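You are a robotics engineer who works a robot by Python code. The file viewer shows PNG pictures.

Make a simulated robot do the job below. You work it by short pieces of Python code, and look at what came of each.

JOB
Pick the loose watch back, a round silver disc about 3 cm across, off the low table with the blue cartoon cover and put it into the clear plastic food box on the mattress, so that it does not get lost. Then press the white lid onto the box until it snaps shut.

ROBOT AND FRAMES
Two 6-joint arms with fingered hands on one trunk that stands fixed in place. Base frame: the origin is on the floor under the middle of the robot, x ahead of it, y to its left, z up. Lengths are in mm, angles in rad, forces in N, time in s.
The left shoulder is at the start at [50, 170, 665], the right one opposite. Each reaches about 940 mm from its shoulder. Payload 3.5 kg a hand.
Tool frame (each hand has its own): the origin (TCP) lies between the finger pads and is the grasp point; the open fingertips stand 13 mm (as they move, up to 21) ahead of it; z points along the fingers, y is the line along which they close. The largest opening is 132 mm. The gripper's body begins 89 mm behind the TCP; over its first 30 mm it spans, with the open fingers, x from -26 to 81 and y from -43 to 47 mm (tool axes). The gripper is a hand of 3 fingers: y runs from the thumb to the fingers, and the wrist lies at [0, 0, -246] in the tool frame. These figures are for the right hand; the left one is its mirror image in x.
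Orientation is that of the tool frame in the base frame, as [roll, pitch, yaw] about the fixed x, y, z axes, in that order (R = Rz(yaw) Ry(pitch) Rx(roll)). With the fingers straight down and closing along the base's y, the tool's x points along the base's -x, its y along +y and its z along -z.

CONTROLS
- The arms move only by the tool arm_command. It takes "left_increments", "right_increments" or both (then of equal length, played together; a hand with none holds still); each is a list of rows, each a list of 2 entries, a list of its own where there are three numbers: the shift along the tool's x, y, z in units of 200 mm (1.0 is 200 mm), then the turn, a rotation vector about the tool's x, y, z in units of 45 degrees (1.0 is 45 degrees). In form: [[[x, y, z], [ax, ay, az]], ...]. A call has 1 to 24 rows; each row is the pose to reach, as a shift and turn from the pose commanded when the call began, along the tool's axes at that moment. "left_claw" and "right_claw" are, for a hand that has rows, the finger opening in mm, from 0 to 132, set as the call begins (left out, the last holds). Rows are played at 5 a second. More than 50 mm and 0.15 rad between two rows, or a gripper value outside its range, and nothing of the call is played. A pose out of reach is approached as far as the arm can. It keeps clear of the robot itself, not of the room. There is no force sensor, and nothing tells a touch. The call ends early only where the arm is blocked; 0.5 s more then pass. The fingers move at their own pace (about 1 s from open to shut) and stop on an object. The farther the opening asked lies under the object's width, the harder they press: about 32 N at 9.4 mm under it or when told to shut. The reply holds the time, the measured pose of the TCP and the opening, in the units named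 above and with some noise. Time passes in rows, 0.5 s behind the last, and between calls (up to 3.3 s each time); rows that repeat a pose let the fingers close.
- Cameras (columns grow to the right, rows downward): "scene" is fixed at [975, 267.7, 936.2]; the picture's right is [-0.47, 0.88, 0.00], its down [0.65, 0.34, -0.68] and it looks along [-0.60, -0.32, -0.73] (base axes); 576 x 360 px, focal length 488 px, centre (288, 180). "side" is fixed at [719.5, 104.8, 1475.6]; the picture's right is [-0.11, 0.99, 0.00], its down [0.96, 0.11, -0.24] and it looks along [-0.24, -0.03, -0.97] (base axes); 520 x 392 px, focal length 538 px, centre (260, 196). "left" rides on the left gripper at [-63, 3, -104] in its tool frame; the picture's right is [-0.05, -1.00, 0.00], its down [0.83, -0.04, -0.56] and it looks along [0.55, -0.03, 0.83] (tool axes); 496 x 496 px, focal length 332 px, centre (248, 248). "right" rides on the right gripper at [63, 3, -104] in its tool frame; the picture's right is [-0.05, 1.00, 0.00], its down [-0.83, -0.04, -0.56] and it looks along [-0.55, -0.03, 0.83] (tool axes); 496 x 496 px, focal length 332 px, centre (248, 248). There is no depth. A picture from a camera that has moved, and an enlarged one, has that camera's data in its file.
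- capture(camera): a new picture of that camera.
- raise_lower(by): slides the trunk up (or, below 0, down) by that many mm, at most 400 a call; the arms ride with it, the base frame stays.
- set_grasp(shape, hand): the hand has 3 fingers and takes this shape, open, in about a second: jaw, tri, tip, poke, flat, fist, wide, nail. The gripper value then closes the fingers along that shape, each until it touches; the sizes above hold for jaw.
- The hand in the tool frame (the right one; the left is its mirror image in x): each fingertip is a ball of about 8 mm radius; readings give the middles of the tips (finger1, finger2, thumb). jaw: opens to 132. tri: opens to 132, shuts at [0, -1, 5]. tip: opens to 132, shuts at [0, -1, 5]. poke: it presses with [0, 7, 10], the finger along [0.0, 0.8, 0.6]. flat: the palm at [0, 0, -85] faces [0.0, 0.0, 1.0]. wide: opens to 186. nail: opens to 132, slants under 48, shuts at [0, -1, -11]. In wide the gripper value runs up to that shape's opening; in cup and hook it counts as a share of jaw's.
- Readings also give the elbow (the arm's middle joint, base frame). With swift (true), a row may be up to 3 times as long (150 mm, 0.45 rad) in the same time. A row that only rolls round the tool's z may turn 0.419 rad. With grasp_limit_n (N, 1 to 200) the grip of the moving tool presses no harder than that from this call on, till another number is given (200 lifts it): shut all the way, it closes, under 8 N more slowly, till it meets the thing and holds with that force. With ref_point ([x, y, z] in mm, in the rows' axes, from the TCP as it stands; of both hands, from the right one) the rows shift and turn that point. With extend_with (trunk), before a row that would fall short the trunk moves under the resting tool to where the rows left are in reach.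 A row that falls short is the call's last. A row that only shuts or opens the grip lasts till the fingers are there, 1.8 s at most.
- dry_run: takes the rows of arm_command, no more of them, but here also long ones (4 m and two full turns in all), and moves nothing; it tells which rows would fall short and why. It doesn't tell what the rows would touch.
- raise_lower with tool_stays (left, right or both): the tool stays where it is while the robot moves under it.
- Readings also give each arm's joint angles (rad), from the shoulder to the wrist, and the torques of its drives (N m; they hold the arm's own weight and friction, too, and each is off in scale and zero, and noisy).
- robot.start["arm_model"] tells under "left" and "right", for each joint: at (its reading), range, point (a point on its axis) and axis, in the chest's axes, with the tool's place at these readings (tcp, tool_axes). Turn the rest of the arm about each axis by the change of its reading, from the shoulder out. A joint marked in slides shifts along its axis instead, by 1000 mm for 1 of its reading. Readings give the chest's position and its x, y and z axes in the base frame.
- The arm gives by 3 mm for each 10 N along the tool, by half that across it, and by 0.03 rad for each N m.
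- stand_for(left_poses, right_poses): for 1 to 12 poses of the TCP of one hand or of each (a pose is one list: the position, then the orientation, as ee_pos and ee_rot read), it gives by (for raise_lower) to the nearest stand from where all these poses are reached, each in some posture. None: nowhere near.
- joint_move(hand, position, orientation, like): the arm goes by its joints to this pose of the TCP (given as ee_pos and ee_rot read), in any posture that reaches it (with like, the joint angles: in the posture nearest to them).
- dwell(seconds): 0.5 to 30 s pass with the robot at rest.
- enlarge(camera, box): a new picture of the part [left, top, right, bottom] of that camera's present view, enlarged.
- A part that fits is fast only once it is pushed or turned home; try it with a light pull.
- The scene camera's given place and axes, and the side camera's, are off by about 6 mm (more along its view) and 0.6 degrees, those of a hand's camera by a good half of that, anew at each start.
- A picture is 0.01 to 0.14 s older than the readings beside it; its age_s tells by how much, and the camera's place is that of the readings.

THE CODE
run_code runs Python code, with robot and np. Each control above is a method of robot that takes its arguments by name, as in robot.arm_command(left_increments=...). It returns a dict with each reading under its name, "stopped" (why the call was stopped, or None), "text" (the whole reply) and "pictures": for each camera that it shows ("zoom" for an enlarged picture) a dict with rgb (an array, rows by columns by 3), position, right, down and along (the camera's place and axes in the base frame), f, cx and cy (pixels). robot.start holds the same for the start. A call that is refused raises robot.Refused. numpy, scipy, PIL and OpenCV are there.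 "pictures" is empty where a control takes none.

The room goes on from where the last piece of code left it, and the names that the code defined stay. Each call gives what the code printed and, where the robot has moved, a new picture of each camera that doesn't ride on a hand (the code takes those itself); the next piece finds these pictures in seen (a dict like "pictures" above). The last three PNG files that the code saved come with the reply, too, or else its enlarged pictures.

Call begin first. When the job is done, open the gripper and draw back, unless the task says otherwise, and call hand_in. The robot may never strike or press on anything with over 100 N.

Request:
begin()

```text
The code runs in /workdir/runs/start0.
time_s: 0.0
left_ee_pos: [497.3, 252.5, 510.2]
left_ee_rot: [3.141, 0.001, 3.141]
left_grip_width: 131.7
left_shape: jaw
left_fingertips: [[-12.6, 73.4, 5.3], [12.0, 74.2, 5.8], [0.0, -75.2, 4.6]]
left_joint angles: [0.183, 1.772, 0.0, 0.044, 0.0, -1.772, 1.388]
left_joint torques: [0.38, 11.42, 0.84, 3.07, -0.06, 0.05, -0.08]
left_elbow: [398.6, 234.9, 736.3]
right_ee_pos: [656.6, -129.2, 577.3]
right_ee_rot: [-3.141, 0.0, 3.141]
right_grip_width: 131.6
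right_shape: jaw
right_fingertips: [[12.8, 73.5, 4.9], [-12.3, 74.2, 4.8], [-0.3, -74.7, 4.4]]
right_joint angles: [-0.068, 1.826, 0.0, 0.208, 0.0, -1.827, -1.503]
right_joint torques: [-0.29, 15.24, -0.86, 6.8, 0.08, 0.12, -0.01]
right_elbow: [559.9, -136.6, 799.3]
trunk travel left (down, up): [-150.0, 560.0]
chest position: [0.0, 0.0, 664.6]
chest axes: [[1.0, 0.0, -0.0002], [0.0, 1.0, -0.0001], [0.0002, 0.0001, 1.0]]
at 0 s; pictures: scene, side
```

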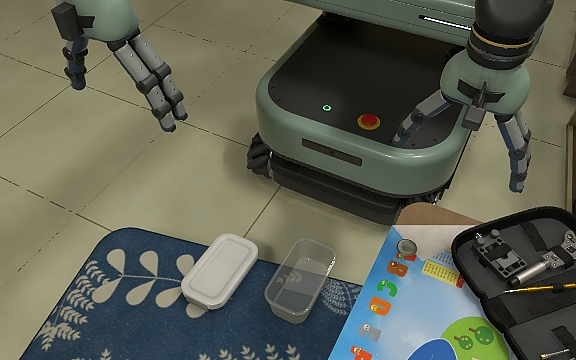

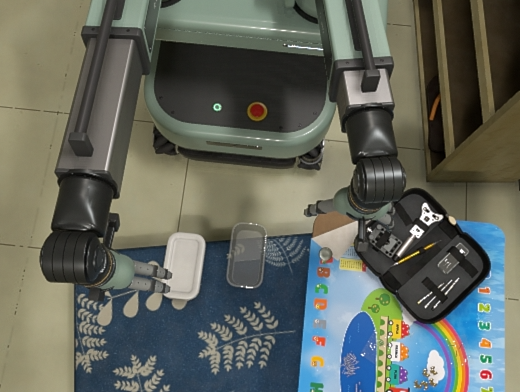

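```python
from PIL import Image
import json
print(robot.start.keys())
print(robot.start["arm_model"])
def save(p,name,scale=1):
    im=Image.fromarray(np.asarray(p['rgb']).astype(np.uint8))
    if scale!=1: im=im.resize((int(im.width*scale),int(im.height*scale)),Image.LANCZOS)
    im.save(name)
def caminfo(p): return {k:(np.round(v,4).tolist() if k!='rgb' else np.asarray(v).shape) for k,v in p.items() if not isinstance(v,str)}
r=robot.enlarge(camera='scene',box=[160,200,460,360]); z1=r['pictures']['zoom']; save(z1,'z1.png'); print(caminfo(z1))
r=robot.enlarge(camera='side',box=[150,190,370,330]); z2=r['pictures']['zoom']; save(z2,'z2.png'); print(caminfo(z2))
r=robot.capture(camera='left'); print(r['pictures'].keys()); l0=r['pictures']['left']; save(l0,'l0.png',1.5); print(caminfo(l0))
for k,p in robot.start['pictures'].items(): print(k,caminfo(p))
```

```text
dict_keys(['stopped', 'text', 'time_s', 'left_ee_pos', 'left_ee_rot', 'left_grip_width', 'left_shape', 'left_fingertips', 'left_joint angles', 'left_joint torques', 'left_elbow', 'right_ee_pos', 'right_ee_rot', 'right_grip_width', 'right_shape', 'right_fingertips', 'right_joint angles', 'right_joint torques', 'right_elbow', 'trunk travel left (down, up)', 'chest position', 'chest axes', 'pictures', 'arm_model'])
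{'left': {'at': [0.18274, 1.77081, 0.0, 0.04416, 0.0, -1.77064, 1.38806], 'range': [[-1.8675, 1.8675], [0.66323, 2.40855], [0.0, 0.0], [0.0, 0.27925], [-2.86234, 2.86234], [-2.00713, 2.00713], [-3.00197, 3.00197]], 'point': [[49.9, 169.9, -129.3], [49.9, 169.9, 0.7], [339.0, 223.3, 60.4], [400.9, 234.8, 73.1], [400.9, 234.8, 73.1], [497.3, 252.6, 93.0], [497.3, 252.6, 28.0]], 'axis': [[-0.0002, -0.0001, 1.0], [0.1817, -0.9834, -0.0001], [0.0, 0.0, 0.0], [0.9637, 0.178, 0.1988], [-0.9637, -0.178, -0.1988], [0.1817, -0.9834, -0.0001], [-0.0003, -0.0002, 1.0]], 'slides': [False, False, False, True, False, False, False], 'tcp': [497.3, 252.6, -153.3], 'tool_axes': [[-1.0, 0.0001, -0.0003], [0.0001, 1.0, 0.0002], [0.0003, 0.0002, -1.0]]}, 'right': {'at': [-0.06737, 1.82649, 0.0, 0.20839, 0.0, -1.82649, -1.50325], 'range': [[-1.8675, 1.8675], [0.66323, 2.40855], [0.0, 0.0], [0.0, 0.27925], [-2.86234, 2.86234], [-2.00713, 2.00713], [-3.00197, 3.00197]], 'point': [[49.9, -170.1, -129.3], [49.9, -170.1, 0.7], [339.5, -150.6, 76.6], [559.9, -135.7, 134.4], [559.9, -135.7, 134.4], [656.5, -129.2, 159.7], [656.5, -129.2, 94.7]], 'axis': [[0.0002, 0.0001, -1.0], [0.0674, -0.9977, -0.0001], [0.0, 0.0, 0.0], [0.9653, 0.0651, 0.2531], [0.9653, 0.0651, 0.2531], [0.0673, -0.9977, -0.0001], [0.0001, 0.0001, -1.0]], 'slides': [False, False, False, True, False, False, False], 'tcp': [656.5, -129.1, -86.6], 'tool_axes': [[-1.0, 0.0001, -0.0001], [0.0001, 1.0, 0.0001], [0.0001, 0.0001, -1.0]]}}
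{'position': [975.0, 267.7, 936.2], 'right': [-0.4692, 0.8831, 0.0], 'down': [0.6473, 0.3439, -0.6803], 'along': [-0.6008, -0.3192, -0.733], 'f': 937.6, 'cx': 245.8, 'cy': 14.4, 'age_s': 0.1, 'rgb': (360, 576, 3)}
{'position': [719.5, 104.8, 1475.6], 'right': [-0.1098, 0.994, 0.0], 'down': [0.9643, 0.1065, -0.2426], 'along': [-0.2411, -0.0266, -0.9701], 'f': 1272.8, 'cx': 260.0, 'cy': 44.7, 'age_s': 0.101, 'rgb': (392, 520, 3)}
dict_keys(['left'])
{'position': [560.4, 255.8, 613.5], 'right': [0.0522, -0.9987, -0.0004], 'down': [-0.8302, -0.0437, 0.5557], 'along': [-0.5549, -0.0287, -0.8314], 'f': 331.6, 'cx': 248.0, 'cy': 248.0, 'age_s': 0.107, 'rgb': (496, 496, 3)}
scene {'position': [975.0, 267.7, 936.2], 'right': [-0.4692, 0.8831, 0.0], 'down': [0.6473, 0.3439, -0.6803], 'along': [-0.6008, -0.3192, -0.733], 'f': 488.3, 'cx': 288.0, 'cy': 180.0, 'age_s': 0.1, 'rgb': (360, 576, 3)}
right {'position': [592.5, -125.7, 680.5], 'right': [0.0512, 0.9986, -0.0015], 'down': [0.8308, -0.0417, 0.5549], 'along': [0.5541, -0.0297, -0.832], 'f': 331.6, 'cx': 248.0, 'cy': 248.0, 'age_s': 0.107, 'rgb': (496, 496, 3)}
left {'position': [560.4, 255.8, 613.5], 'right': [0.0522, -0.9987, -0.0004], 'down': [-0.8302, -0.0437, 0.5557], 'along': [-0.5549, -0.0287, -0.8314], 'f': 331.6, 'cx': 248.0, 'cy': 248.0, 'age_s': 0.107, 'rgb': (496, 496, 3)}
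side {'position': [719.5, 104.8, 1475.6], 'right': [-0.1098, 0.994, 0.0], 'down': [0.9643, 0.1065, -0.2426], 'along': [-0.2411, -0.0266, -0.9701], 'f': 538.5, 'cx': 260.0, 'cy': 196.0, 'age_s': 0.101, 'rgb': (392, 520, 3)}
at 0 s; pictures: z1.png, z2.png, l0.png
```

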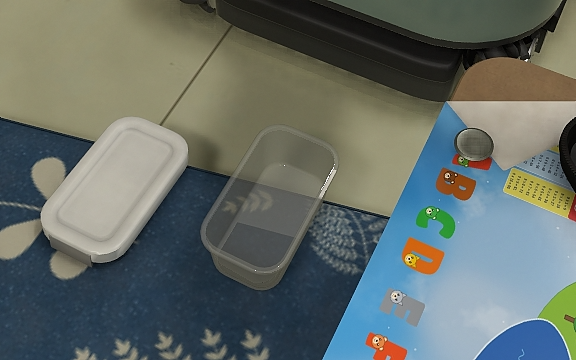

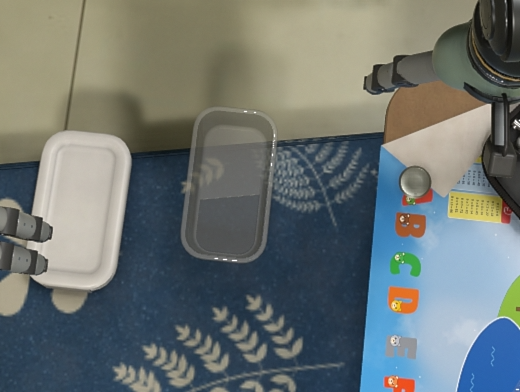

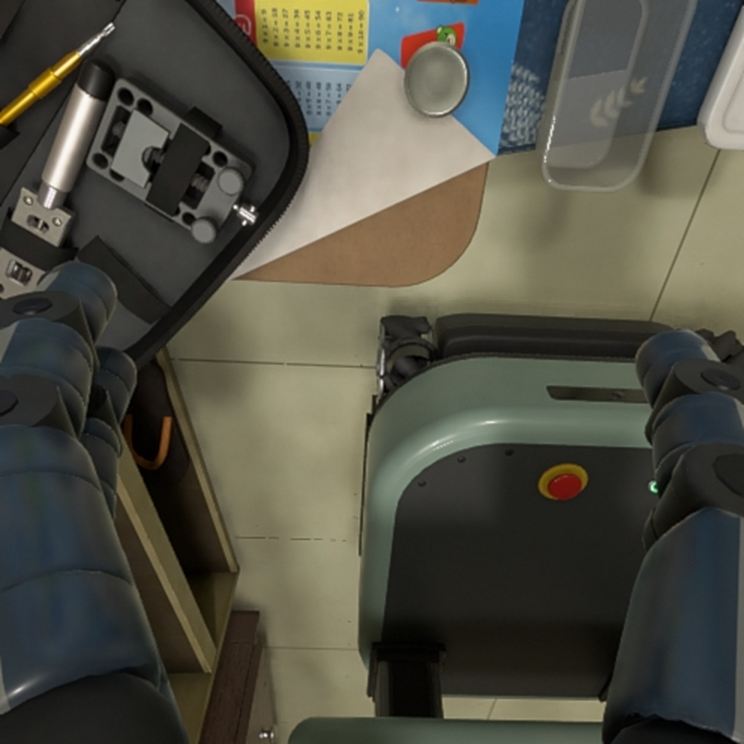

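```python
def ray(p,u,v):
    d=np.array(p['along'])+np.array(p['right'])*(u-p['cx'])/p['f']+np.array(p['down'])*(v-p['cy'])/p['f']
    return np.array(p['position'],float), d/np.linalg.norm(d)
def tri(*obs):
    A=np.zeros((3,3));b=np.zeros(3);rs=[]
    for p,u,v in obs:
        o,d=ray(p,u,v);M=np.eye(3)-np.outer(d,d);A+=M;b+=M@o;rs.append((o,M))
    x=np.linalg.solve(A,b)
    return x,[round(float(np.linalg.norm(M@(x-o))),1) for o,M in rs]
def onz(p,u,v,z):
    o,d=ray(p,u,v);return o+d*(z-o[2])/d[2]
def proj(p,X):
    d=np.array(X,float)-np.array(p['position']);zz=d@np.array(p['along'])
    return np.array([p['cx']+p['f']*(d@np.array(p['right']))/zz,p['cy']+p['f']*(d@np.array(p['down']))/zz])
np.set_printoptions(precision=1,suppress=True)
print('disc',tri((z1,474,144),(z2,415,181),(l0,437/1.5,79/1.5)))
print('disc',tri((z1,474,144),(z2,415,181)))
print('table cover corner',tri((z1,446,101),(z2,381,144),(l0,497/1.5,157/1.5)))
r=robot.capture(camera='right'); r0=r['pictures']['right']; save(r0,'r0.png',1.5)
r=robot.enlarge(camera='scene',box=[170,222,280,322]); z3=r['pictures']['zoom']; save(z3,'z3.png',1.5); print(caminfo(z3))
r=robot.enlarge(camera='scene',box=[250,230,350,330]); z4=r['pictures']['zoom']; save(z4,'z4.png',1.5); print(caminfo(z4))
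```

```text
disc (array([549.1, 226.4, 370.2]), [3.1, 4.8, 1.8])
disc (array([551.1, 225.6, 373.9]), [3.8, 3.8])
table cover corner (array([519.3, 194.4, 367.6]), [3.3, 5.0, 1.7])
{'position': [975.0, 267.7, 936.2], 'right': [-0.4692, 0.8831, 0.0], 'down': [0.6473, 0.3439, -0.6803], 'along': [-0.6008, -0.3192, -0.733], 'f': 1758.0, 'cx': 514.8, 'cy': -151.2, 'age_s': 0.1, 'rgb': (360, 576, 3)}
{'position': [975.0, 267.7, 936.2], 'right': [-0.4692, 0.8831, 0.0], 'down': [0.6473, 0.3439, -0.6803], 'along': [-0.6008, -0.3192, -0.733], 'f': 1758.0, 'cx': 244.8, 'cy': -180.0, 'age_s': 0.1, 'rgb': (360, 576, 3)}
at 0 s; pictures: r0.png, z3.png, z4.png
```

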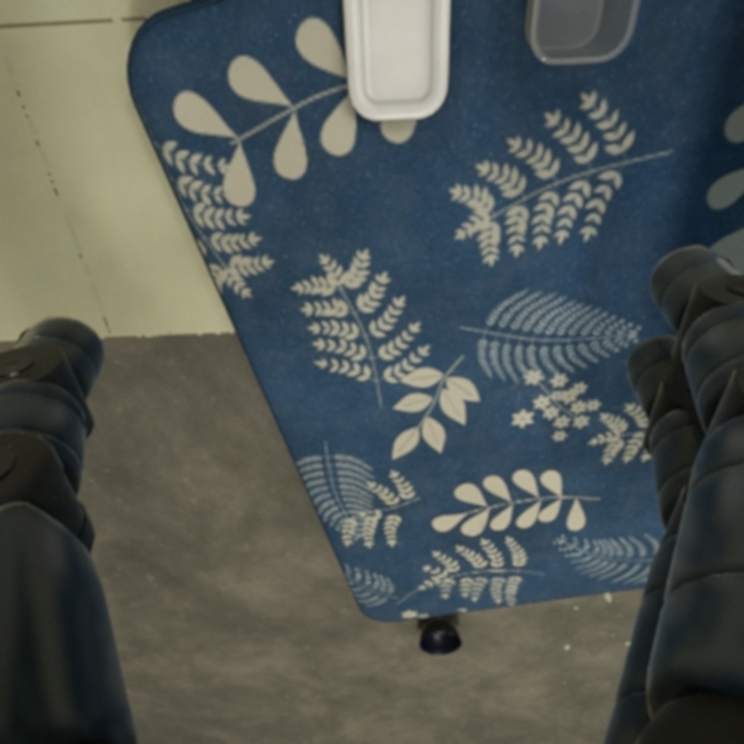

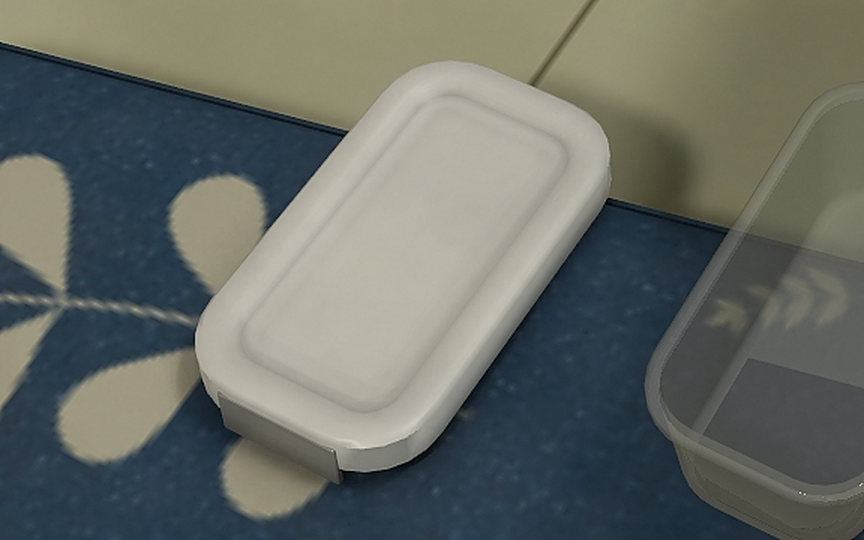

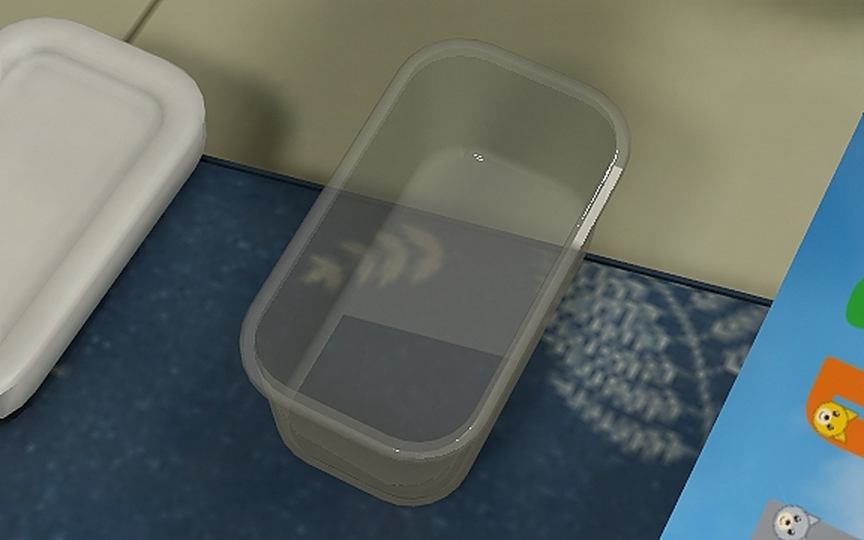

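```python
r=robot.enlarge(camera='side',box=[150,215,280,310]); z5=r['pictures']['zoom']; save(z5,'z5.png',2); print(caminfo(z5))
r=robot.enlarge(camera='scene',box=[165,220,345,335]); z6=r['pictures']['zoom']; save(z6,'z6.png',2); print(caminfo(z6))
r=robot.enlarge(camera='left',box=[320,0,496,150]); z7=r['pictures']['zoom']; save(z7,'z7.png',2); print(caminfo(z7))
```

```text
{'position': [719.5, 104.8, 1475.6], 'right': [-0.1098, 0.994, 0.0], 'down': [0.9643, 0.1065, -0.2426], 'along': [-0.2411, -0.0266, -0.9701], 'f': 2154.0, 'cx': 440.0, 'cy': -70.0, 'age_s': 0.101, 'rgb': (392, 520, 3)}
{'position': [975.0, 267.7, 936.2], 'right': [-0.4692, 0.8831, 0.0], 'down': [0.6473, 0.3439, -0.6803], 'along': [-0.6008, -0.3192, -0.733], 'f': 1528.7, 'cx': 391.3, 'cy': -125.2, 'age_s': 0.1, 'rgb': (360, 576, 3)}
{'position': [560.4, 255.8, 613.5], 'right': [0.0522, -0.9987, -0.0004], 'down': [-0.8302, -0.0437, 0.5557], 'along': [-0.5549, -0.0287, -0.8314], 'f': 934.6, 'cx': -202.9, 'cy': 698.9, 'age_s': 0.107, 'rgb': (496, 496, 3)}
at 0 s; pictures: z5.png, z6.png, z7.png
```

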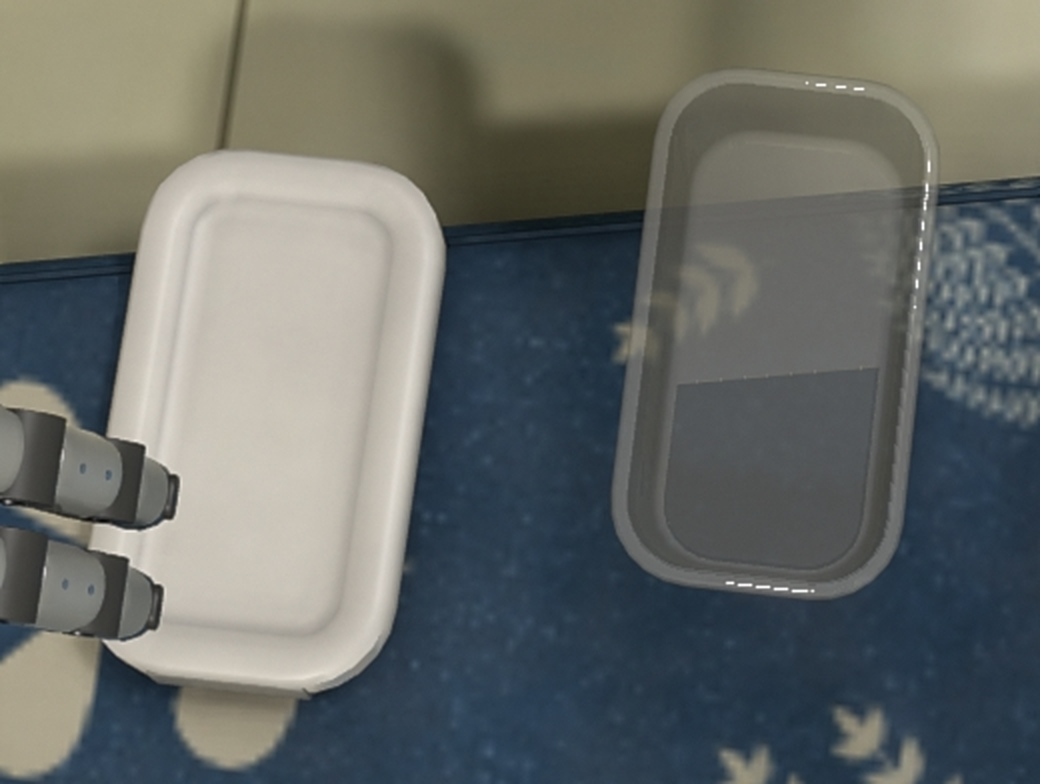

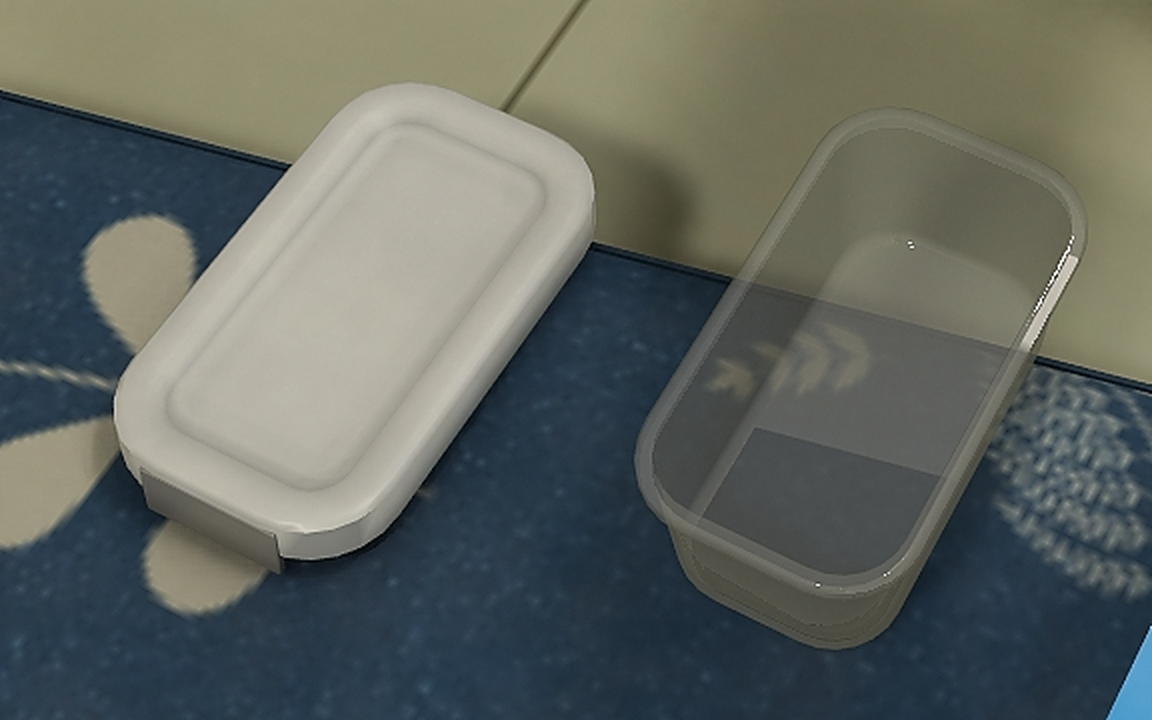

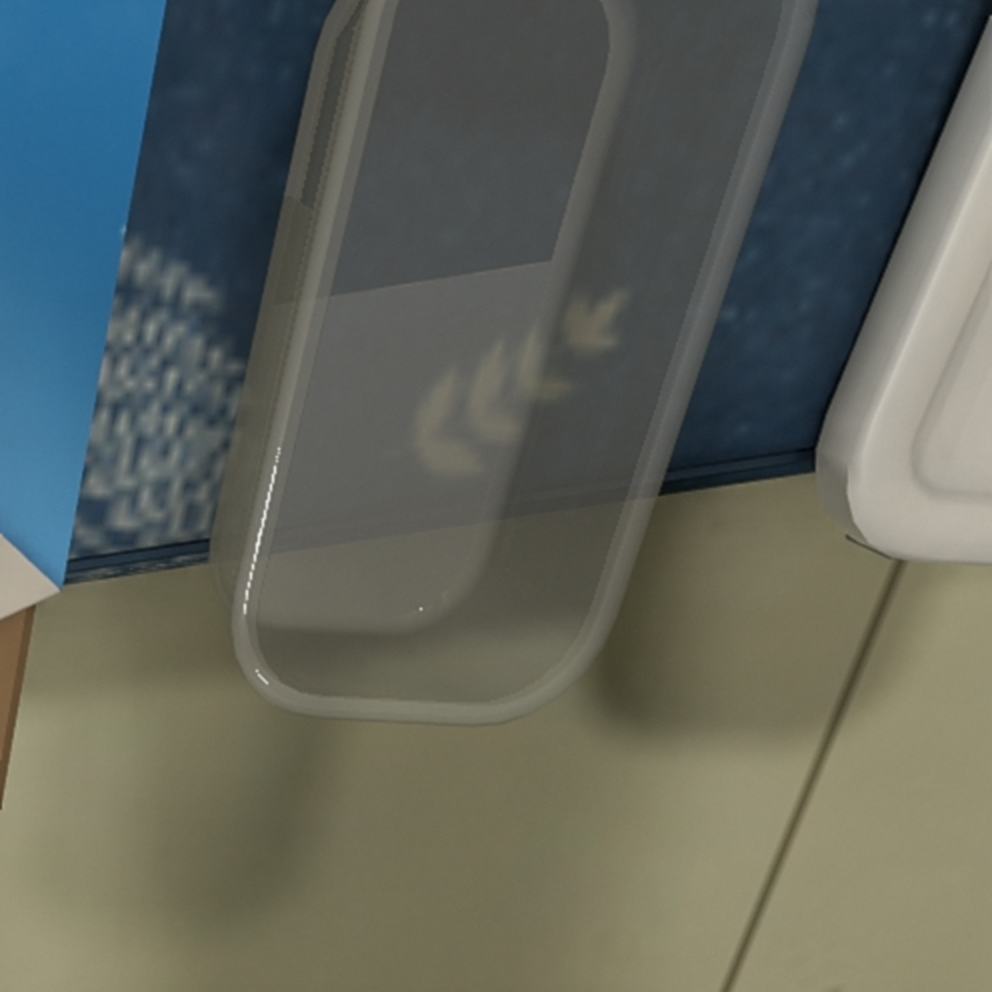

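```python
print('leaf in box',tri((z5,630/2,342/2),(z6,732/2,375/2),(z7,595/2,322/2)))
print('line end',tri((z5,678/2,384/2),(z6,756/2,428/2),(z7,553/2,261/2)))
print('tab corner top',tri((z5,305/2,692/2),(z6,275/2,535/2)))
print('tab corner top2',tri((z5,152/2,675/2),(z6,142/2,470/2)))
print('tab corner low',tri((z5,305/2,697/2),(z6,281/2,573/2)))
print('lid centre',tri((z5,268/2,420/2),(z6,357/2,308/2)))
print('box rim centre',tri((z5,776/2,335/2),(z6,862/2,352/2)))
for z in (190,200,210,220,230,240,250,260):
    print(z,onz(z5,776/2,335/2,z),onz(z6,862/2,352/2,z))
print('tile line', onz(z5,243/2,0,0), onz(z6,585/2,0,0), onz(z7,725/2,990/2,0))
```

```text
leaf in box (array([538.8,  11.6,  98.9]), [8.7, 6.5, 3.3])
line end (array([551.1,  27.4,  99.8]), [7.5, 5.6, 2.4])
tab corner top (array([662.1, -73.4, 129.4]), [6.9, 6.9])
tab corner top2 (array([ 661.8, -121.6,  126.2]), [6.9, 6.9])
tab corner low (array([662.1, -75.9, 104.2]), [7.7, 7.7])
lid centre (array([580.3, -99. , 118.5]), [5.9, 5.9])
box rim centre (array([542.5,  58.2, 159.2]), [5.3, 5.3])
190 [549.1  54.7 190. ] [557.2  71.  190. ]
200 [550.4  55.1 200. ] [562.8  73.7 200. ]
210 [551.8  55.5 210. ] [568.4  76.3 210. ]
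220 [553.1  55.9 220. ] [574.   78.9 220. ]
230 [554.4  56.3 230. ] [579.6  81.6 230. ]
240 [555.7  56.6 240. ] [585.2  84.2 240. ]
250 [557.1  57.  250. ] [590.8  86.9 250. ]
260 [558.4  57.4 260. ] [596.4  89.5 260. ]
tile line [ 427.5 -151.9    0. ] [ 360.8 -145.5    0. ] [ 340.1 -145.5    0. ]
at 0 s; pictures: none, as the robot has not moved
```

```python
from scipy.spatial.transform import Rotation as Rot
import cv2
last=dict(robot.start)
def Rm(rpy): return Rot.from_euler('xyz',rpy).as_matrix()
def meas(h,r=None):
    r=r or last
    return np.array(r[h+'_ee_pos'],float),Rm(r[h+'_ee_rot'])
RD=np.diag([-1.,1,-1])
def Rdown(yaw_deg=0,tilt=None):
    R=Rot.from_euler('z',yaw_deg,degrees=True).as_matrix()@RD
    return R
cmd={h:(meas(h)[0],RD.copy()) for h in ('left','right')}
def upd(r):
    for k,v in r.items():
        if k not in('pictures',): last[k]=v
def show(h):
    p,R=meas(h)
    e=Rot.from_matrix(R@cmd[h][1].T).as_rotvec()
    print(h,'pos',p,'cmd',cmd[h][0],'roterr(mrad)',e*1000,'grip',last[h+'_grip_width'],'tq',last[h+'_joint torques'],'stopped',last.get('stopped'))
def rows_for(h,wps,step=30,astep=0.12,hold=0):
    p0,R0=cmd[h]; rows=[]; pp,Rp=p0,R0
    for p,R in wps:
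        p=np.array(p,float); R=Rp if R is None else R
        rv=Rot.from_matrix(Rp.T@R).as_rotvec()
        n=max(1,int(np.ceil(np.linalg.norm(p-pp)/step-1e-6)),int(np.ceil(np.linalg.norm(rv)/astep-1e-6)))
        for i in range(1,n+1):
            pi=pp+(p-pp)*i/n; Ri=Rp@Rot.from_rotvec(rv*i/n).as_matrix()
            rows.append((pi,Ri))
        pp,Rp=p,R
    rows+= [rows[-1]]*hold
    return rows
def enc(h,rows):
    p0,R0=cmd[h]
    return [[(R0.T@(p-p0)/200).tolist(),(Rot.from_matrix(R0.T@R).as_rotvec()/(np.pi/4)).tolist()] for p,R in rows]
def move(h,p=None,R=None,step=30,astep=0.12,claw=None,hold=0,wps=None,quiet=False,**kw):
    if wps is None: wps=[(cmd[h][0] if p is None else p,R)]
    rows=rows_for(h,wps,step,astep,hold)
    while rows:
        ch,rows=rows[:24],rows[24:]
        a={h+'_increments':enc(h,ch)}
        if claw is not None: a[h+'_claw']=claw
        r=robot.arm_command(**a,**kw); upd(r)
        if r['stopped']:
            print('STOPPED',r['stopped'],r['text']); cmd[h]=meas(h); break
        cmd[h]=ch[-1]
    if not quiet: show(h)
    return r
def dry(h,wps):
    rows=rows_for(h,wps,step=1e4,astep=10)
    r=robot.dry_run(**{h+'_increments':enc(h,rows)}); print(r['text'])
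def cap(c,name=None,scale=1.5):
    r=robot.capture(camera=c); p=r['pictures'][c]; upd(r)
    if c in('left','right'): p['tcp']=meas(c)
    if name: save(p,name,scale)
    return p
def zoom(c,box,name=None,scale=1.5):
    r=robot.enlarge(camera=c,box=[int(b) for b in box]); p=r['pictures']['zoom']
    if name: save(p,name,scale)
    return p
dry('left',[([550,226,480],RD),([550,226,375],RD),([550,226,480],RD),([545,55,480],RD),([545,55,110],RD)])
dry('right',[([580,-99,300],RD),([580,-99,110],RD),([545,55,160],RD)])
r=move('left',[560,226,490],RD)
print(r['text'])
l1=cap('left','l1.png')
```

```text
every row is in reach
left fingertips at the last pose, as now bent (base frame): [[557.0, 129.0, 106.0], [533.0, 129.0, 106.0], [545.0, -20.0, 107.0]]
every row is in reach
right fingertips at the last pose, as now bent (base frame): [[533.0, 129.0, 155.0], [557.0, 129.0, 155.0], [545.0, -20.0, 156.0]]
left pos [560.3 225.  492.9] cmd [560. 226. 490.] roterr(mrad) [ 0.6 -1.  -0.6] grip 131.7 tq [0.31, 13.28, 0.63, 2.24, -0.06, -0.06, -0.06] stopped None
time_s: 2.0
left_ee_pos: [560.3, 225.0, 492.9]
left_ee_rot: [3.141, 0.001, 3.141]
left_grip_width: 131.7
left_shape: jaw
left_fingertips: [[-12.6, 73.4, 5.3], [12.0, 74.2, 5.8], [0.0, -75.2, 4.6]]
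left_joint angles: [0.11, 1.716, 0.0, 0.099, 0.0, -1.716, 1.461]
left_joint torques: [0.31, 13.28, 0.63, 2.24, -0.06, -0.06, -0.06]
left_elbow: [460.9, 214.6, 727.2]
right_ee_pos: [656.8, -129.1, 577.4]
right_ee_rot: [-3.141, 0.0, 3.141]
right_grip_width: 131.6
right_shape: jaw
right_fingertips: [[12.8, 73.5, 4.9], [-12.3, 74.2, 4.8], [-0.3, -74.7, 4.4]]
right_joint angles: [-0.068, 1.827, 0.0, 0.209, 0.0, -1.827, -1.503]
right_joint torques: [0.49, 14.9, -0.33, 6.81, 0.09, 0.04, -0.03]
right_elbow: [562.2, -136.1, 799.8]
left joints allow a turn about the tool's z of: [4.363, -1.396]
trunk travel left (down, up): [-150.0, 560.0]
chest position: [0.1, 0.0, 664.6]
chest axes: [[1.0, 0.0, -0.0003], [0.0, 1.0, -0.0001], [0.0003, 0.0001, 1.0]]
at 2 s; pictures: scene, side, l1.png
```

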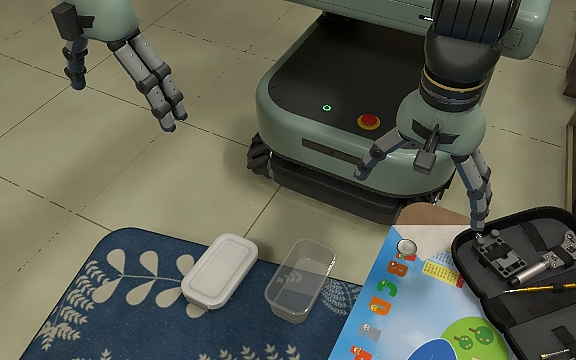

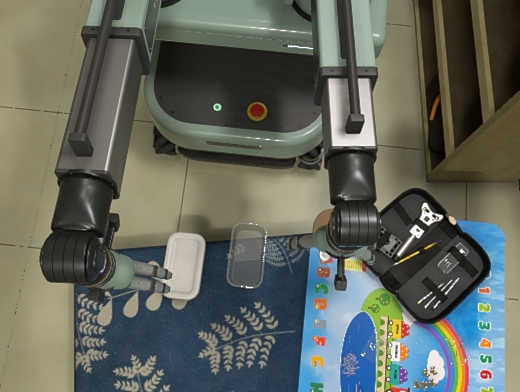

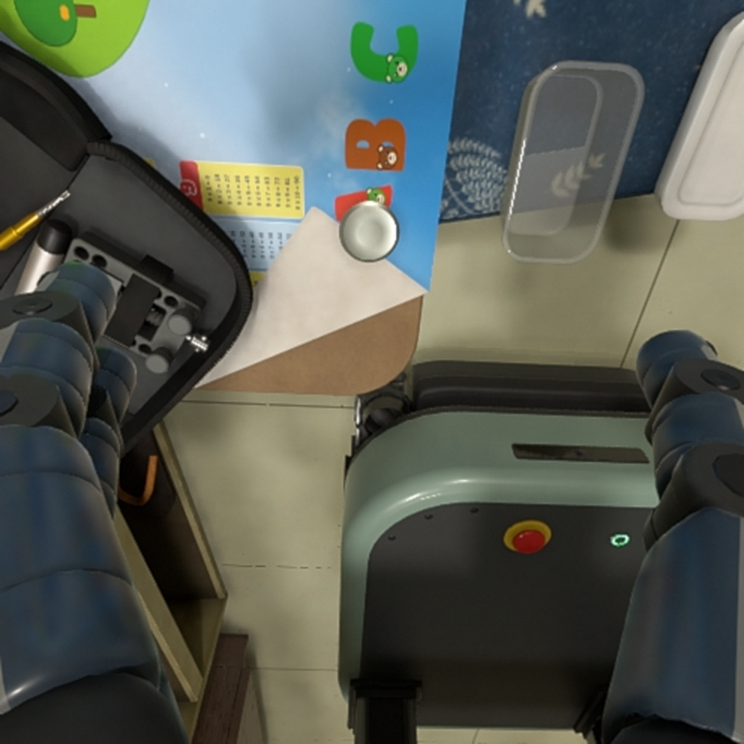

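```python
LV=[]
def settle(h,t=0.6):
    r=robot.dwell(seconds=t); upd(r)
for (p,yaw) in [([560,226,490],0),([620,226,470],0),([580,160,470],0),([560,200,470],-45),([549,210,470],-90),([520,210,470],-135),([500,226,470],-180)]:
    move('left',p,Rdown(yaw),quiet=True,astep=0.14); settle('left'); show('left')
    LV.append(cap('left'))
W=np.hstack([LV[i]['rgb'] for i in (1,2,3)]); W2=np.hstack([LV[i]['rgb'] for i in (4,5,6)])
Image.fromarray(np.vstack([W,W2]).astype(np.uint8)).save('m.png')
```

```text
left pos [560.3 225.  493.1] cmd [560. 226. 490.] roterr(mrad) [ 0.6 -1.  -0.6] grip 131.7 tq [0.39, 12.87, 0.77, 2.08, -0.07, 0.02, -0.08] stopped None
left pos [619.6 226.  472.1] cmd [620. 226. 470.] roterr(mrad) [ 0.6 -1.  -0.6] grip 131.7 tq [0.48, 14.55, 0.79, 1.09, -0.04, 0.04, -0.08] stopped None
left pos [580.5 161.9 471.5] cmd [580. 160. 470.] roterr(mrad) [ 0.6 -1.  -0.6] grip 131.7 tq [0.47, 13.17, 0.76, 1.43, -0.05, 0.05, -0.08] stopped None
left pos [560.4 201.7 470.8] cmd [560. 200. 470.] roterr(mrad) [-3.2  0.4 -0.2] grip 131.7 tq [0.32, 12.67, 0.83, 1.45, -0.06, 0.03, -0.03] stopped None
left pos [548.2 209.1 470.3] cmd [549. 210. 470.] roterr(mrad) [-2.  -0.6  0.2] grip 131.7 tq [0.22, 12.48, 0.7, 1.62, -0.06, 0.03, -0.07] stopped None
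left pos [519.7 210.3 469.2] cmd [520. 210. 470.] roterr(mrad) [-1.8  1.  -2.4] grip 131.7 tq [0.4, 11.75, 0.83, 1.82, -0.04, 0.04, -0.05] stopped None
left pos [500.6 224.9 471.7] cmd [500. 226. 470.] roterr(mrad) [-3.6  2.   1. ] grip 131.7 tq [0.24, 11.37, 0.84, 1.61, -0.06, -0.01, -0.02] stopped None
at 16 s; pictures: scene, side, m.png
```

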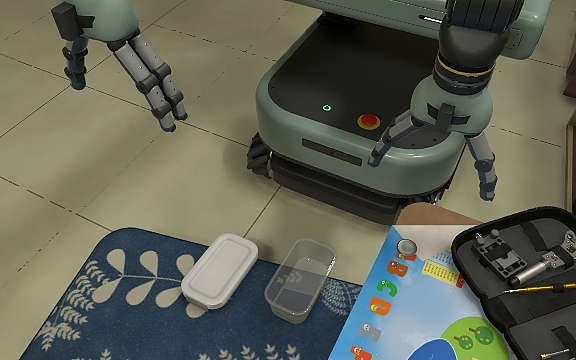

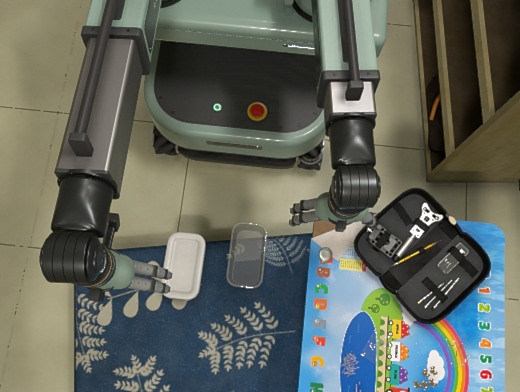

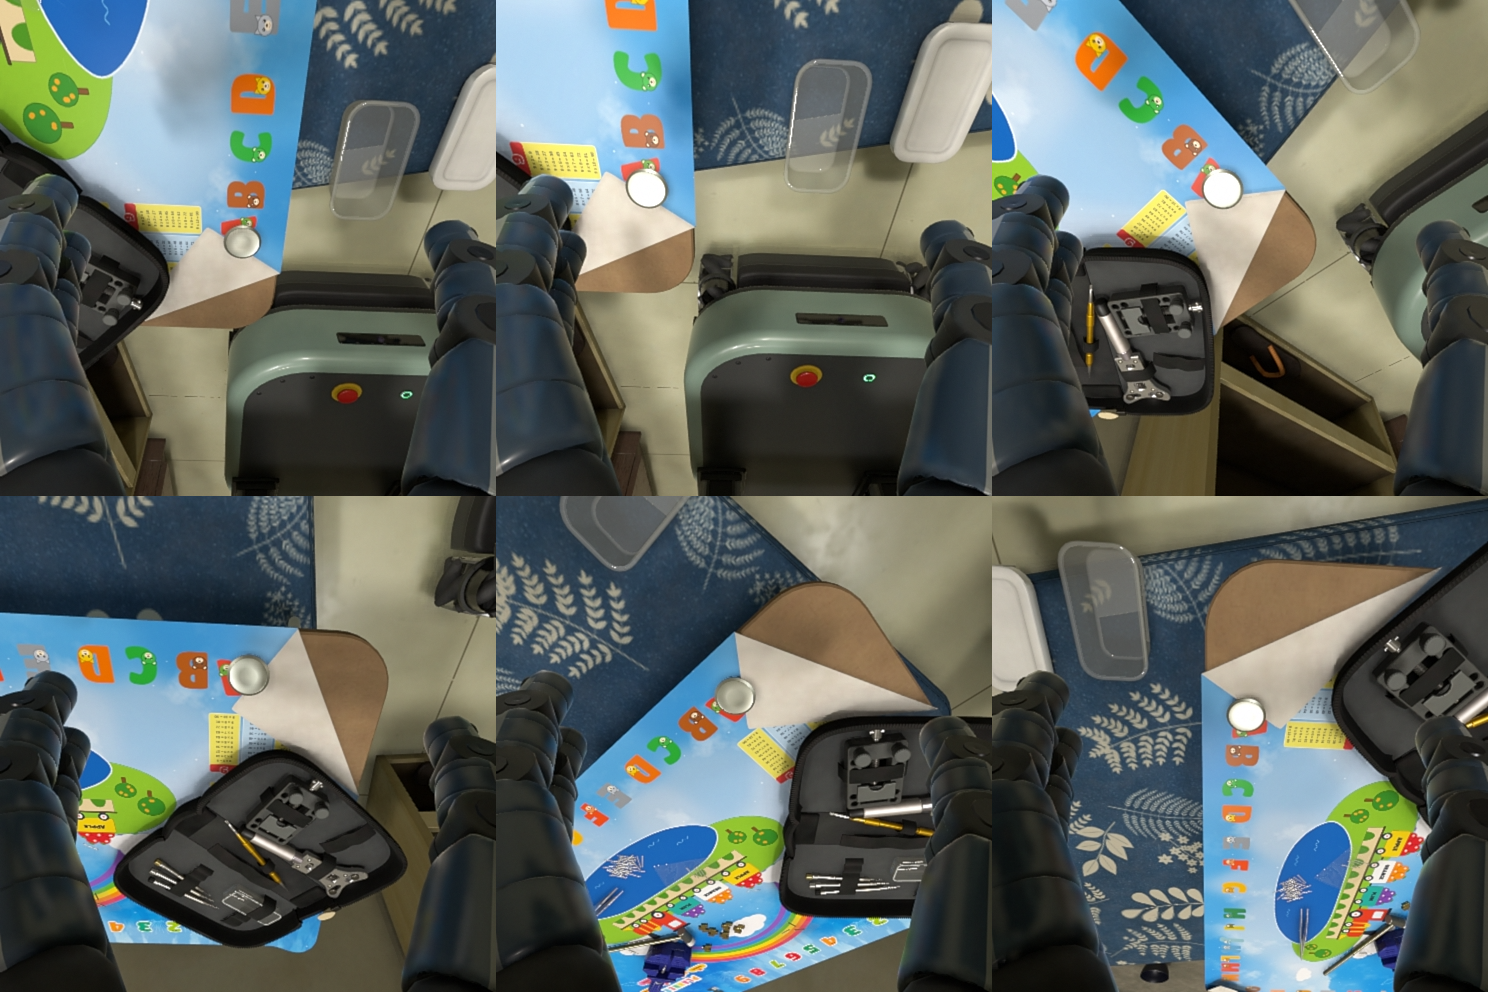

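```python
from scipy.optimize import least_squares
sift=cv2.SIFT_create(contrastThreshold=0.02)
def feats(p):
    if 'ft' not in p:
        g=cv2.cvtColor(np.asarray(p['rgb']).astype(np.uint8),cv2.COLOR_RGB2GRAY)
        g=cv2.resize(g,None,fx=2,fy=2,interpolation=cv2.INTER_CUBIC)
        k,d=sift.detectAndCompute(g,None)
        # continuous coords: pixel centre at +0.5
        p['ft']=((np.array([q.pt for q in k])+0.5-0.25)/2,d)
    return p['ft']
def camR(p):
    R=np.array([p['right'],p['down'],p['along']],float).T
    u,s,vt=np.linalg.svd(R);return u@vt
def corr(p,x):
    R=camR(p);q=dict(p);q['position']=np.array(p['position'])+R@x[:3]
    R2=R@Rot.from_rotvec(x[3:6]/1000).as_matrix()
    q['right'],q['down'],q['along']=R2.T
    return q
def rays(p,uv):
    d=np.c_[(uv[:,0]-p['cx'])/p['f'],(uv[:,1]-p['cy'])/p['f'],np.ones(len(uv))]@np.array([p['right'],p['down'],p['along']])
    return np.array(p['position'],float),d/np.linalg.norm(d,axis=1)[:,None]
def pairtri(a,ua,b,ub):
    o1,d1=rays(a,ua);o2,d2=rays(b,ub)
    n=np.cross(d1,d2);nn=np.linalg.norm(n,axis=1)+1e-12
    w=o2-o1
    dist=(n@w)/nn
    t1=np.einsum('ij,ij->i',np.cross(w,d2),n)/nn**2;t2=np.einsum('ij,ij->i',np.cross(w,d1),n)/nn**2
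    X=(o1+d1*t1[:,None]+o2+d2*t2[:,None])/2
    return X,dist,t1,t2,nn
def match(a,b,tol=8):
    (ka,da),(kb,db)=feats(a),feats(b)
    m=cv2.BFMatcher().knnMatch(da,db,k=2)
    m=[x for x,y in m if x.distance<0.72*y.distance]
    if not m: return np.zeros((0,2)),np.zeros((0,2))
    ua=ka[[x.queryIdx for x in m]];ub=kb[[x.trainIdx for x in m]]
    X,dist,t1,t2,nn=pairtri(a,ua,b,ub)
    ok=(np.abs(dist)<tol)&(t1>120)&(t2>120)&(X[:,2]>-30)&(X[:,2]<420)&(nn>0.05)&(np.linalg.norm(ua-ub,axis=1)>4)
    return ua[ok],ub[ok]
V=LV+[l0]
M=[]
for i in range(len(V)):
    for j in range(i+1,len(V)):
        ua,ub=match(V[i],V[j])
        if len(ua)>5: M.append((i,j,ua,ub))
print([(i,j,len(a)) for i,j,a,b in M])
def res(x):
    C=[corr(corr(v,x[:6]),x[6+6*k:12+6*k]) for k,v in enumerate(V)]
    out=[]
    for i,j,ua,ub in M:
        X,dist,t1,t2,nn=pairtri(C[i],ua,C[j],ub)
        out.append(dist/np.sqrt(t1**2+t2**2)*332/0.4)
    return np.r_[np.concatenate(out),x[:3]/3,x[3:6]/6,(x[6:].reshape(-1,6)/np.array([.3,.3,.3,1,1,1])).ravel()]
x0=np.zeros(6+6*len(V))
s=least_squares(res,x0,loss='soft_l1')
print(np.median(np.abs(res(x0))),np.median(np.abs(s.fun)))
print(s.x[:6]);print(s.x[6:].reshape(-1,6))
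print('sd',np.sqrt(np.diag(np.linalg.inv(s.jac.T@s.jac)))[:6])
XL=s.x[:6].copy()
C=[corr(corr(v,s.x[:6]),s.x[6+6*k:12+6*k]) for k,v in enumerate(V)]
P=np.vstack([pairtri(C[i],ua,C[j],ub)[0] for i,j,ua,ub in M])
t=P[(P[:,2]>350)&(P[:,2]<385)&(P[:,1]<290)&(P[:,0]>520)]
print('table z',len(t),np.percentile(t[:,2],[10,25,50,75,90]))
t=P[(P[:,2]>60)&(P[:,2]<140)&(P[:,0]>520)]
print('mattress z',len(t),np.percentile(t[:,2],[10,25,50,75,90]))
```

```text
[(0, 1, 311), (0, 2, 249), (0, 3, 240), (0, 4, 112), (0, 5, 89), (0, 6, 104), (0, 7, 194), (1, 2, 233), (1, 3, 175), (1, 4, 102), (1, 5, 90), (1, 6, 93), (1, 7, 111), (2, 3, 292), (2, 4, 177), (2, 5, 168), (2, 6, 138), (2, 7, 91), (3, 4, 335), (3, 5, 191), (3, 6, 124), (3, 7, 133), (4, 5, 382), (4, 6, 132), (4, 7, 66), (5, 6, 476), (5, 7, 41), (6, 7, 71)]
3.0390394017304576 0.17744850893708208
[-3.3 -2.9 -1.7  0.7  0.3  4.3]
[[-0.1 -0.1  0.1  0.4  2.1  0.3]
 [ 0.1 -0.1 -0.7 -0.5 -1.3 -0.1]
 [ 0.2  0.6 -0.2 -0.2 -0.   1.5]
 [-1.   0.4  0.1 -0.3 -1.  -0.1]
 [ 0.2  0.1  0.2 -0.2 -0.  -0.3]
 [-0.1 -0.1  0.  -0.1  1.   0.2]
 [-0.1 -0.3 -0.   0.7 -0.2 -0.7]
 [ 0.4 -0.2  0.1  0.1  0.2 -0.1]]
sd [0.4 2.2 3.3 0.7 2.1 3.1]
table z 1169 [357.3 357.8 358.  358.4 359.3]
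mattress z 1518 [84.9 85.9 86.5 87.2 88.1]
at 16 s; pictures: none, as the robot has not moved
```

```python
def Rt(yaw,ax,deg): return Rdown(yaw)@Rot.from_euler(ax,deg,degrees=True).as_matrix()
for (p,R) in [([520,190,480],Rt(-180,'y',-30)),([540,200,490],Rt(-90,'y',-30)),([549,210,490],Rt(-90,'y',20)),([560,200,490],Rt(0,'y',-35)),([560,180,490],Rt(0,'x',25)),([560,200,490],Rt(0,'x',-25))]:
    dry('left',[(p,R)])
```

```text
left hand would fall short: row 1 (row 1: joint 5 at its end (1 is at the shoulder); short by 13.0 mm and 0.157 rad; the last pose is in reach with the trunk moved by 100.0 mm; with extend_with the robot looks for a place from which the rows are in reach)
left fingertips at the last pose, as now bent (base frame): [[507.0, 116.0, 482.0], [528.0, 116.0, 470.0], [518.0, 265.0, 477.0]]
every row is in reach
left fingertips at the last pose, as now bent (base frame): [[614.0, 187.0, 492.0], [614.0, 208.0, 480.0], [465.0, 198.0, 487.0]]
every row is in reach
left fingertips at the last pose, as now bent (base frame): [[623.0, 201.0, 482.0], [623.0, 223.0, 490.0], [474.0, 212.0, 487.0]]
left hand would fall short: row 1 (row 1: joint 3 at its end (1 is at the shoulder); short by 30.0 mm and 1.449 rad; the last pose is in reach with the trunk moved by 250.0 mm; with extend_with the robot looks for a place from which the rows are in reach)
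left fingertips at the last pose, as now bent (base frame): [[573.0, 274.0, 493.0], [553.0, 274.0, 480.0], [562.0, 125.0, 487.0]]
left hand would fall short: row 1 (row 1: joint 6 at its end (1 is at the shoulder); short by 45.0 mm and 1.85 rad; another posture of the arm reaches the last pose; with extend_with the robot looks for a place from which the rows are in reach)
left fingertips at the last pose, as now bent (base frame): [[572.0, 245.0, 455.0], [548.0, 245.0, 455.0], [560.0, 111.0, 519.0]]
left hand would fall short: row 1 (row 1: joint 6 at its end (1 is at the shoulder); short by 37.0 mm and 1.71 rad; another posture of the arm reaches the last pose; with extend_with the robot looks for a place from which the rows are in reach)
left fingertips at the last pose, as now bent (base frame): [[572.0, 269.0, 517.0], [548.0, 269.0, 517.0], [560.0, 134.0, 455.0]]
at 16 s; pictures: scene, side
```

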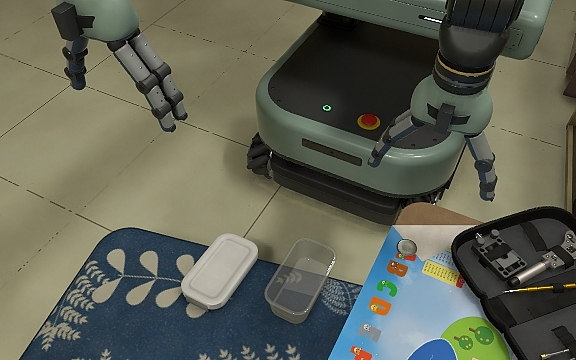

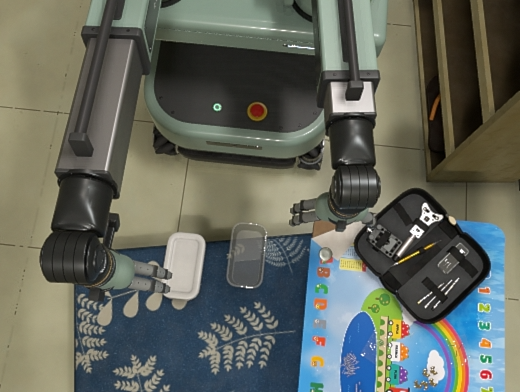

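```python
move('left',[540,210,490],Rdown(-90),quiet=True,astep=0.14)
for (p,R) in [([540,200,490],Rt(-90,'y',-25)),([549,210,490],Rt(-90,'y',20))]:
    move('left',p,R,quiet=True,astep=0.14); settle('left'); show('left'); V.append(cap('left'))
move('left',[560,200,490],Rdown(0),quiet=True,astep=0.14)
for (p,R) in [([580,200,490],Rt(0,'y',-20)),([560,180,500],Rt(0,'x',20)),([560,200,500],Rt(0,'x',-20))]:
    d=robot.dry_run(left_increments=enc('left',rows_for('left',[(p,R)],1e4,10)))
    if 'every row' not in d['text']: print(d['text']); continue
    move('left',p,R,quiet=True,astep=0.14); settle('left'); show('left'); V.append(cap('left'))
move('left',[560,210,490],Rdown(0),quiet=True,astep=0.14)
def bundle(V,x0=None):
    M=[]
    for i in range(len(V)):
        for j in range(i+1,len(V)):
            ua,ub=match(V[i],V[j])
            if len(ua)>5:
                k=np.random.RandomState(0).permutation(len(ua))[:80]; M.append((i,j,ua[k],ub[k]))
    def res(x):
        C=[corr(corr(v,x[:6]),x[6+6*k:12+6*k]) for k,v in enumerate(V)]
        out=[]
        for i,j,ua,ub in M:
            X,dist,t1,t2,nn=pairtri(C[i],ua,C[j],ub)
            out.append(dist/np.sqrt(t1**2+t2**2)*332/0.4)
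        return np.r_[np.concatenate(out),x[:3]/3,x[3:6]/6,(x[6:].reshape(-1,6)/np.array([.3,.3,.3,1,1,1])).ravel()]
    x0=np.zeros(6+6*len(V))
    s=least_squares(res,x0,loss='soft_l1',max_nfev=30)
    print(np.median(np.abs(res(x0))),np.median(np.abs(s.fun)))
    print(s.x[:6]);print('sd',np.sqrt(np.diag(np.linalg.inv(s.jac.T@s.jac)))[:6])
    C=[corr(corr(v,s.x[:6]),s.x[6+6*k:12+6*k]) for k,v in enumerate(V)]
    P=np.vstack([pairtri(C[i],ua,C[j],ub)[0] for i,j,ua,ub in M])
    return s.x,C,P
xs,C,P=bundle(V); XL=xs[:6].copy(); print(xs[6:].reshape(-1,6))
t=P[(P[:,2]>340)&(P[:,2]<385)&(P[:,1]<290)&(P[:,0]>520)]
print('table z',len(t),np.percentile(t[:,2],[10,25,50,75,90]))
t=P[(P[:,2]>60)&(P[:,2]<140)&(P[:,0]>520)]
print('mattress z',len(t),np.percentile(t[:,2],[10,25,50,75,90]))
t=P[(P[:,2]<30)]
print('floor z',len(t),np.percentile(t[:,2],[10,25,50,75,90]) if len(t) else None)
```

```text
left pos [539.1 200.3 490.3] cmd [540. 200. 490.] roterr(mrad) [-3.7 -3.2 -2.3] grip 131.7 tq [0.21, 12.79, 0.68, 1.19, 0.21, -0.02, -0.07] stopped None
left pos [548.  210.7 490.5] cmd [549. 210. 490.] roterr(mrad) [ 0.9 -1.5  0.7] grip 131.7 tq [0.58, 12.77, 0.67, 1.82, -0.23, 0.04, -0.1] stopped None
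left pos [580.5 198.9 491.1] cmd [580. 200. 490.] roterr(mrad) [2.4 0.1 1.5] grip 131.7 tq [0.27, 11.73, 0.73, 1.81, -0.03, 0.25, -0.07] stopped None
left pos [560.5 180.9 499. ] cmd [560. 180. 500.] roterr(mrad) [-1.5 -4.  -1.6] grip 131.7 tq [0.55, 12.95, 0.65, 1.84, 0.19, 0.05, -0.09] stopped None
left pos [560.7 199.8 501.1] cmd [560. 200. 500.] roterr(mrad) [-1.5  1.   4.6] grip 131.7 tq [0.47, 13.0, 0.91, 1.95, -0.29, 0.02, -0.06] stopped None
4.010575589399545 0.19455019035539012
[-3.8 -1.5 -3.   1.   2.3  1.7]
sd [0.2 0.3 0.6 0.6 0.8 1.3]
[[-0.  -0.3  0.2  0.5  1.9  0.3]
 [-0.1 -0.1 -0.5 -0.6 -1.4 -0.1]
 [ 0.   0.3 -0.2 -0.4 -0.1  1.5]
 [-1.   0.5  0.2 -0.3 -0.9 -0.4]
 [ 0.4  0.1  0.5 -0.1 -0.1 -0.6]
 [ 0.1 -0.   0.2  0.1  1.3 -0.3]
 [ 0.2 -0.3  0.   0.6 -0.2 -1. ]
 [ 0.8 -0.5  0.2  0.   0.   0.1]
 [-0.3 -0.4 -0.2 -0.5  0.2  1.2]
 [-1.5 -0.1 -0.3  0.3 -0.4  1.5]
 [ 0.3 -0.1 -0.1 -1.3 -0.  -1.3]
 [-0.2  1.   0.8  0.9  0.1  0.4]
 [ 0.1  0.8 -0.5  0.7  0.3 -0.4]]
table z 1669 [359.8 360.3 360.6 360.9 361.8]
mattress z 1597 [88.6 89.4 89.9 90.6 91.6]
floor z 83 [-17.8  -3.1   1.2  12.   25.4]
at 34 s; pictures: scene, side
```

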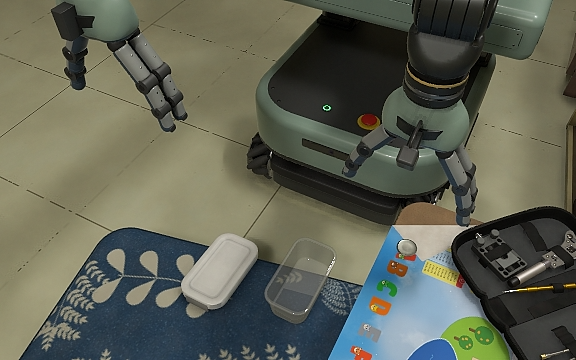

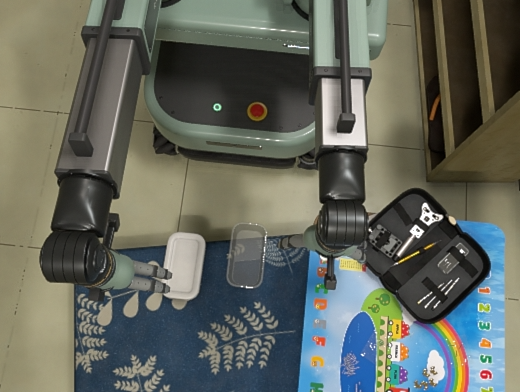

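```python
def projN(p,X):
    d=X-np.array(p['position']);zz=d@np.array(p['along'])
    return np.stack([p['cx']+p['f']*(d@np.array(p['right']))/zz,p['cy']+p['f']*(d@np.array(p['down']))/zz],-1)
def ortho(p,c,half,z,s=6,grid=10,marks=()):
    # picture: down = +x, right = +y
    hx,hy=(half,half) if np.isscalar(half) else half
    xs=c[0]-hx+(np.arange(int(2*hx*s))+.5)/s; ys=c[1]-hy+(np.arange(int(2*hy*s))+.5)/s
    X=np.stack(np.broadcast_arrays(xs[:,None],ys[None,:],z),-1)
    uv=(projN(p,X)-0.5).astype(np.float32)
    im=cv2.remap(np.asarray(p['rgb']).astype(np.uint8),uv[...,0],uv[...,1],cv2.INTER_CUBIC)
    if grid:
        o=im.copy()
        for g in np.arange(np.ceil((c[0]-hx)/grid)*grid,c[0]+hx,grid):
            k=int((g-c[0]+hx)*s);cv2.line(o,(0,k),(im.shape[1],k),(255,0,255),1);cv2.putText(im,str(int(g)),(0,k),0,0.35,(255,255,0),1);cv2.putText(o,str(int(g)),(0,k),0,0.35,(255,255,0),1)
        for g in np.arange(np.ceil((c[1]-hy)/grid)*grid,c[1]+hy,grid):
            k=int((g-c[1]+hy)*s);cv2.line(o,(k,0),(k,im.shape[0]),(255,0,255),1);cv2.putText(im,str(int(g)),(k,10),0,0.35,(255,255,0),1);cv2.putText(o,str(int(g)),(k,10),0,0.35,(255,255,0),1)
        im=cv2.addWeighted(im,0.7,o,0.3,0)
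    for poly in marks:
        q=np.array([[(a[1]-c[1]+hy)*s-.5,(a[0]-c[0]+hx)*s-.5] for a in poly])
        cv2.polylines(im,[np.round(q*16).astype(np.int32)],True,(255,0,0),1,cv2.LINE_AA,4)
    return im
def sheet(ims,n,name):
    while len(ims)%n: ims=ims+[np.zeros_like(ims[0])]
    Image.fromarray(np.vstack([np.hstack(ims[i:i+n]) for i in range(0,len(ims),n)])).save(name)
sheet([ortho(C[i],(548,226),25,363,s=7) for i in (0,1,2,3,4,5,6,7,8,9,11,12)],4,'m.png')
```

```text
at 34 s; pictures: m.png
```

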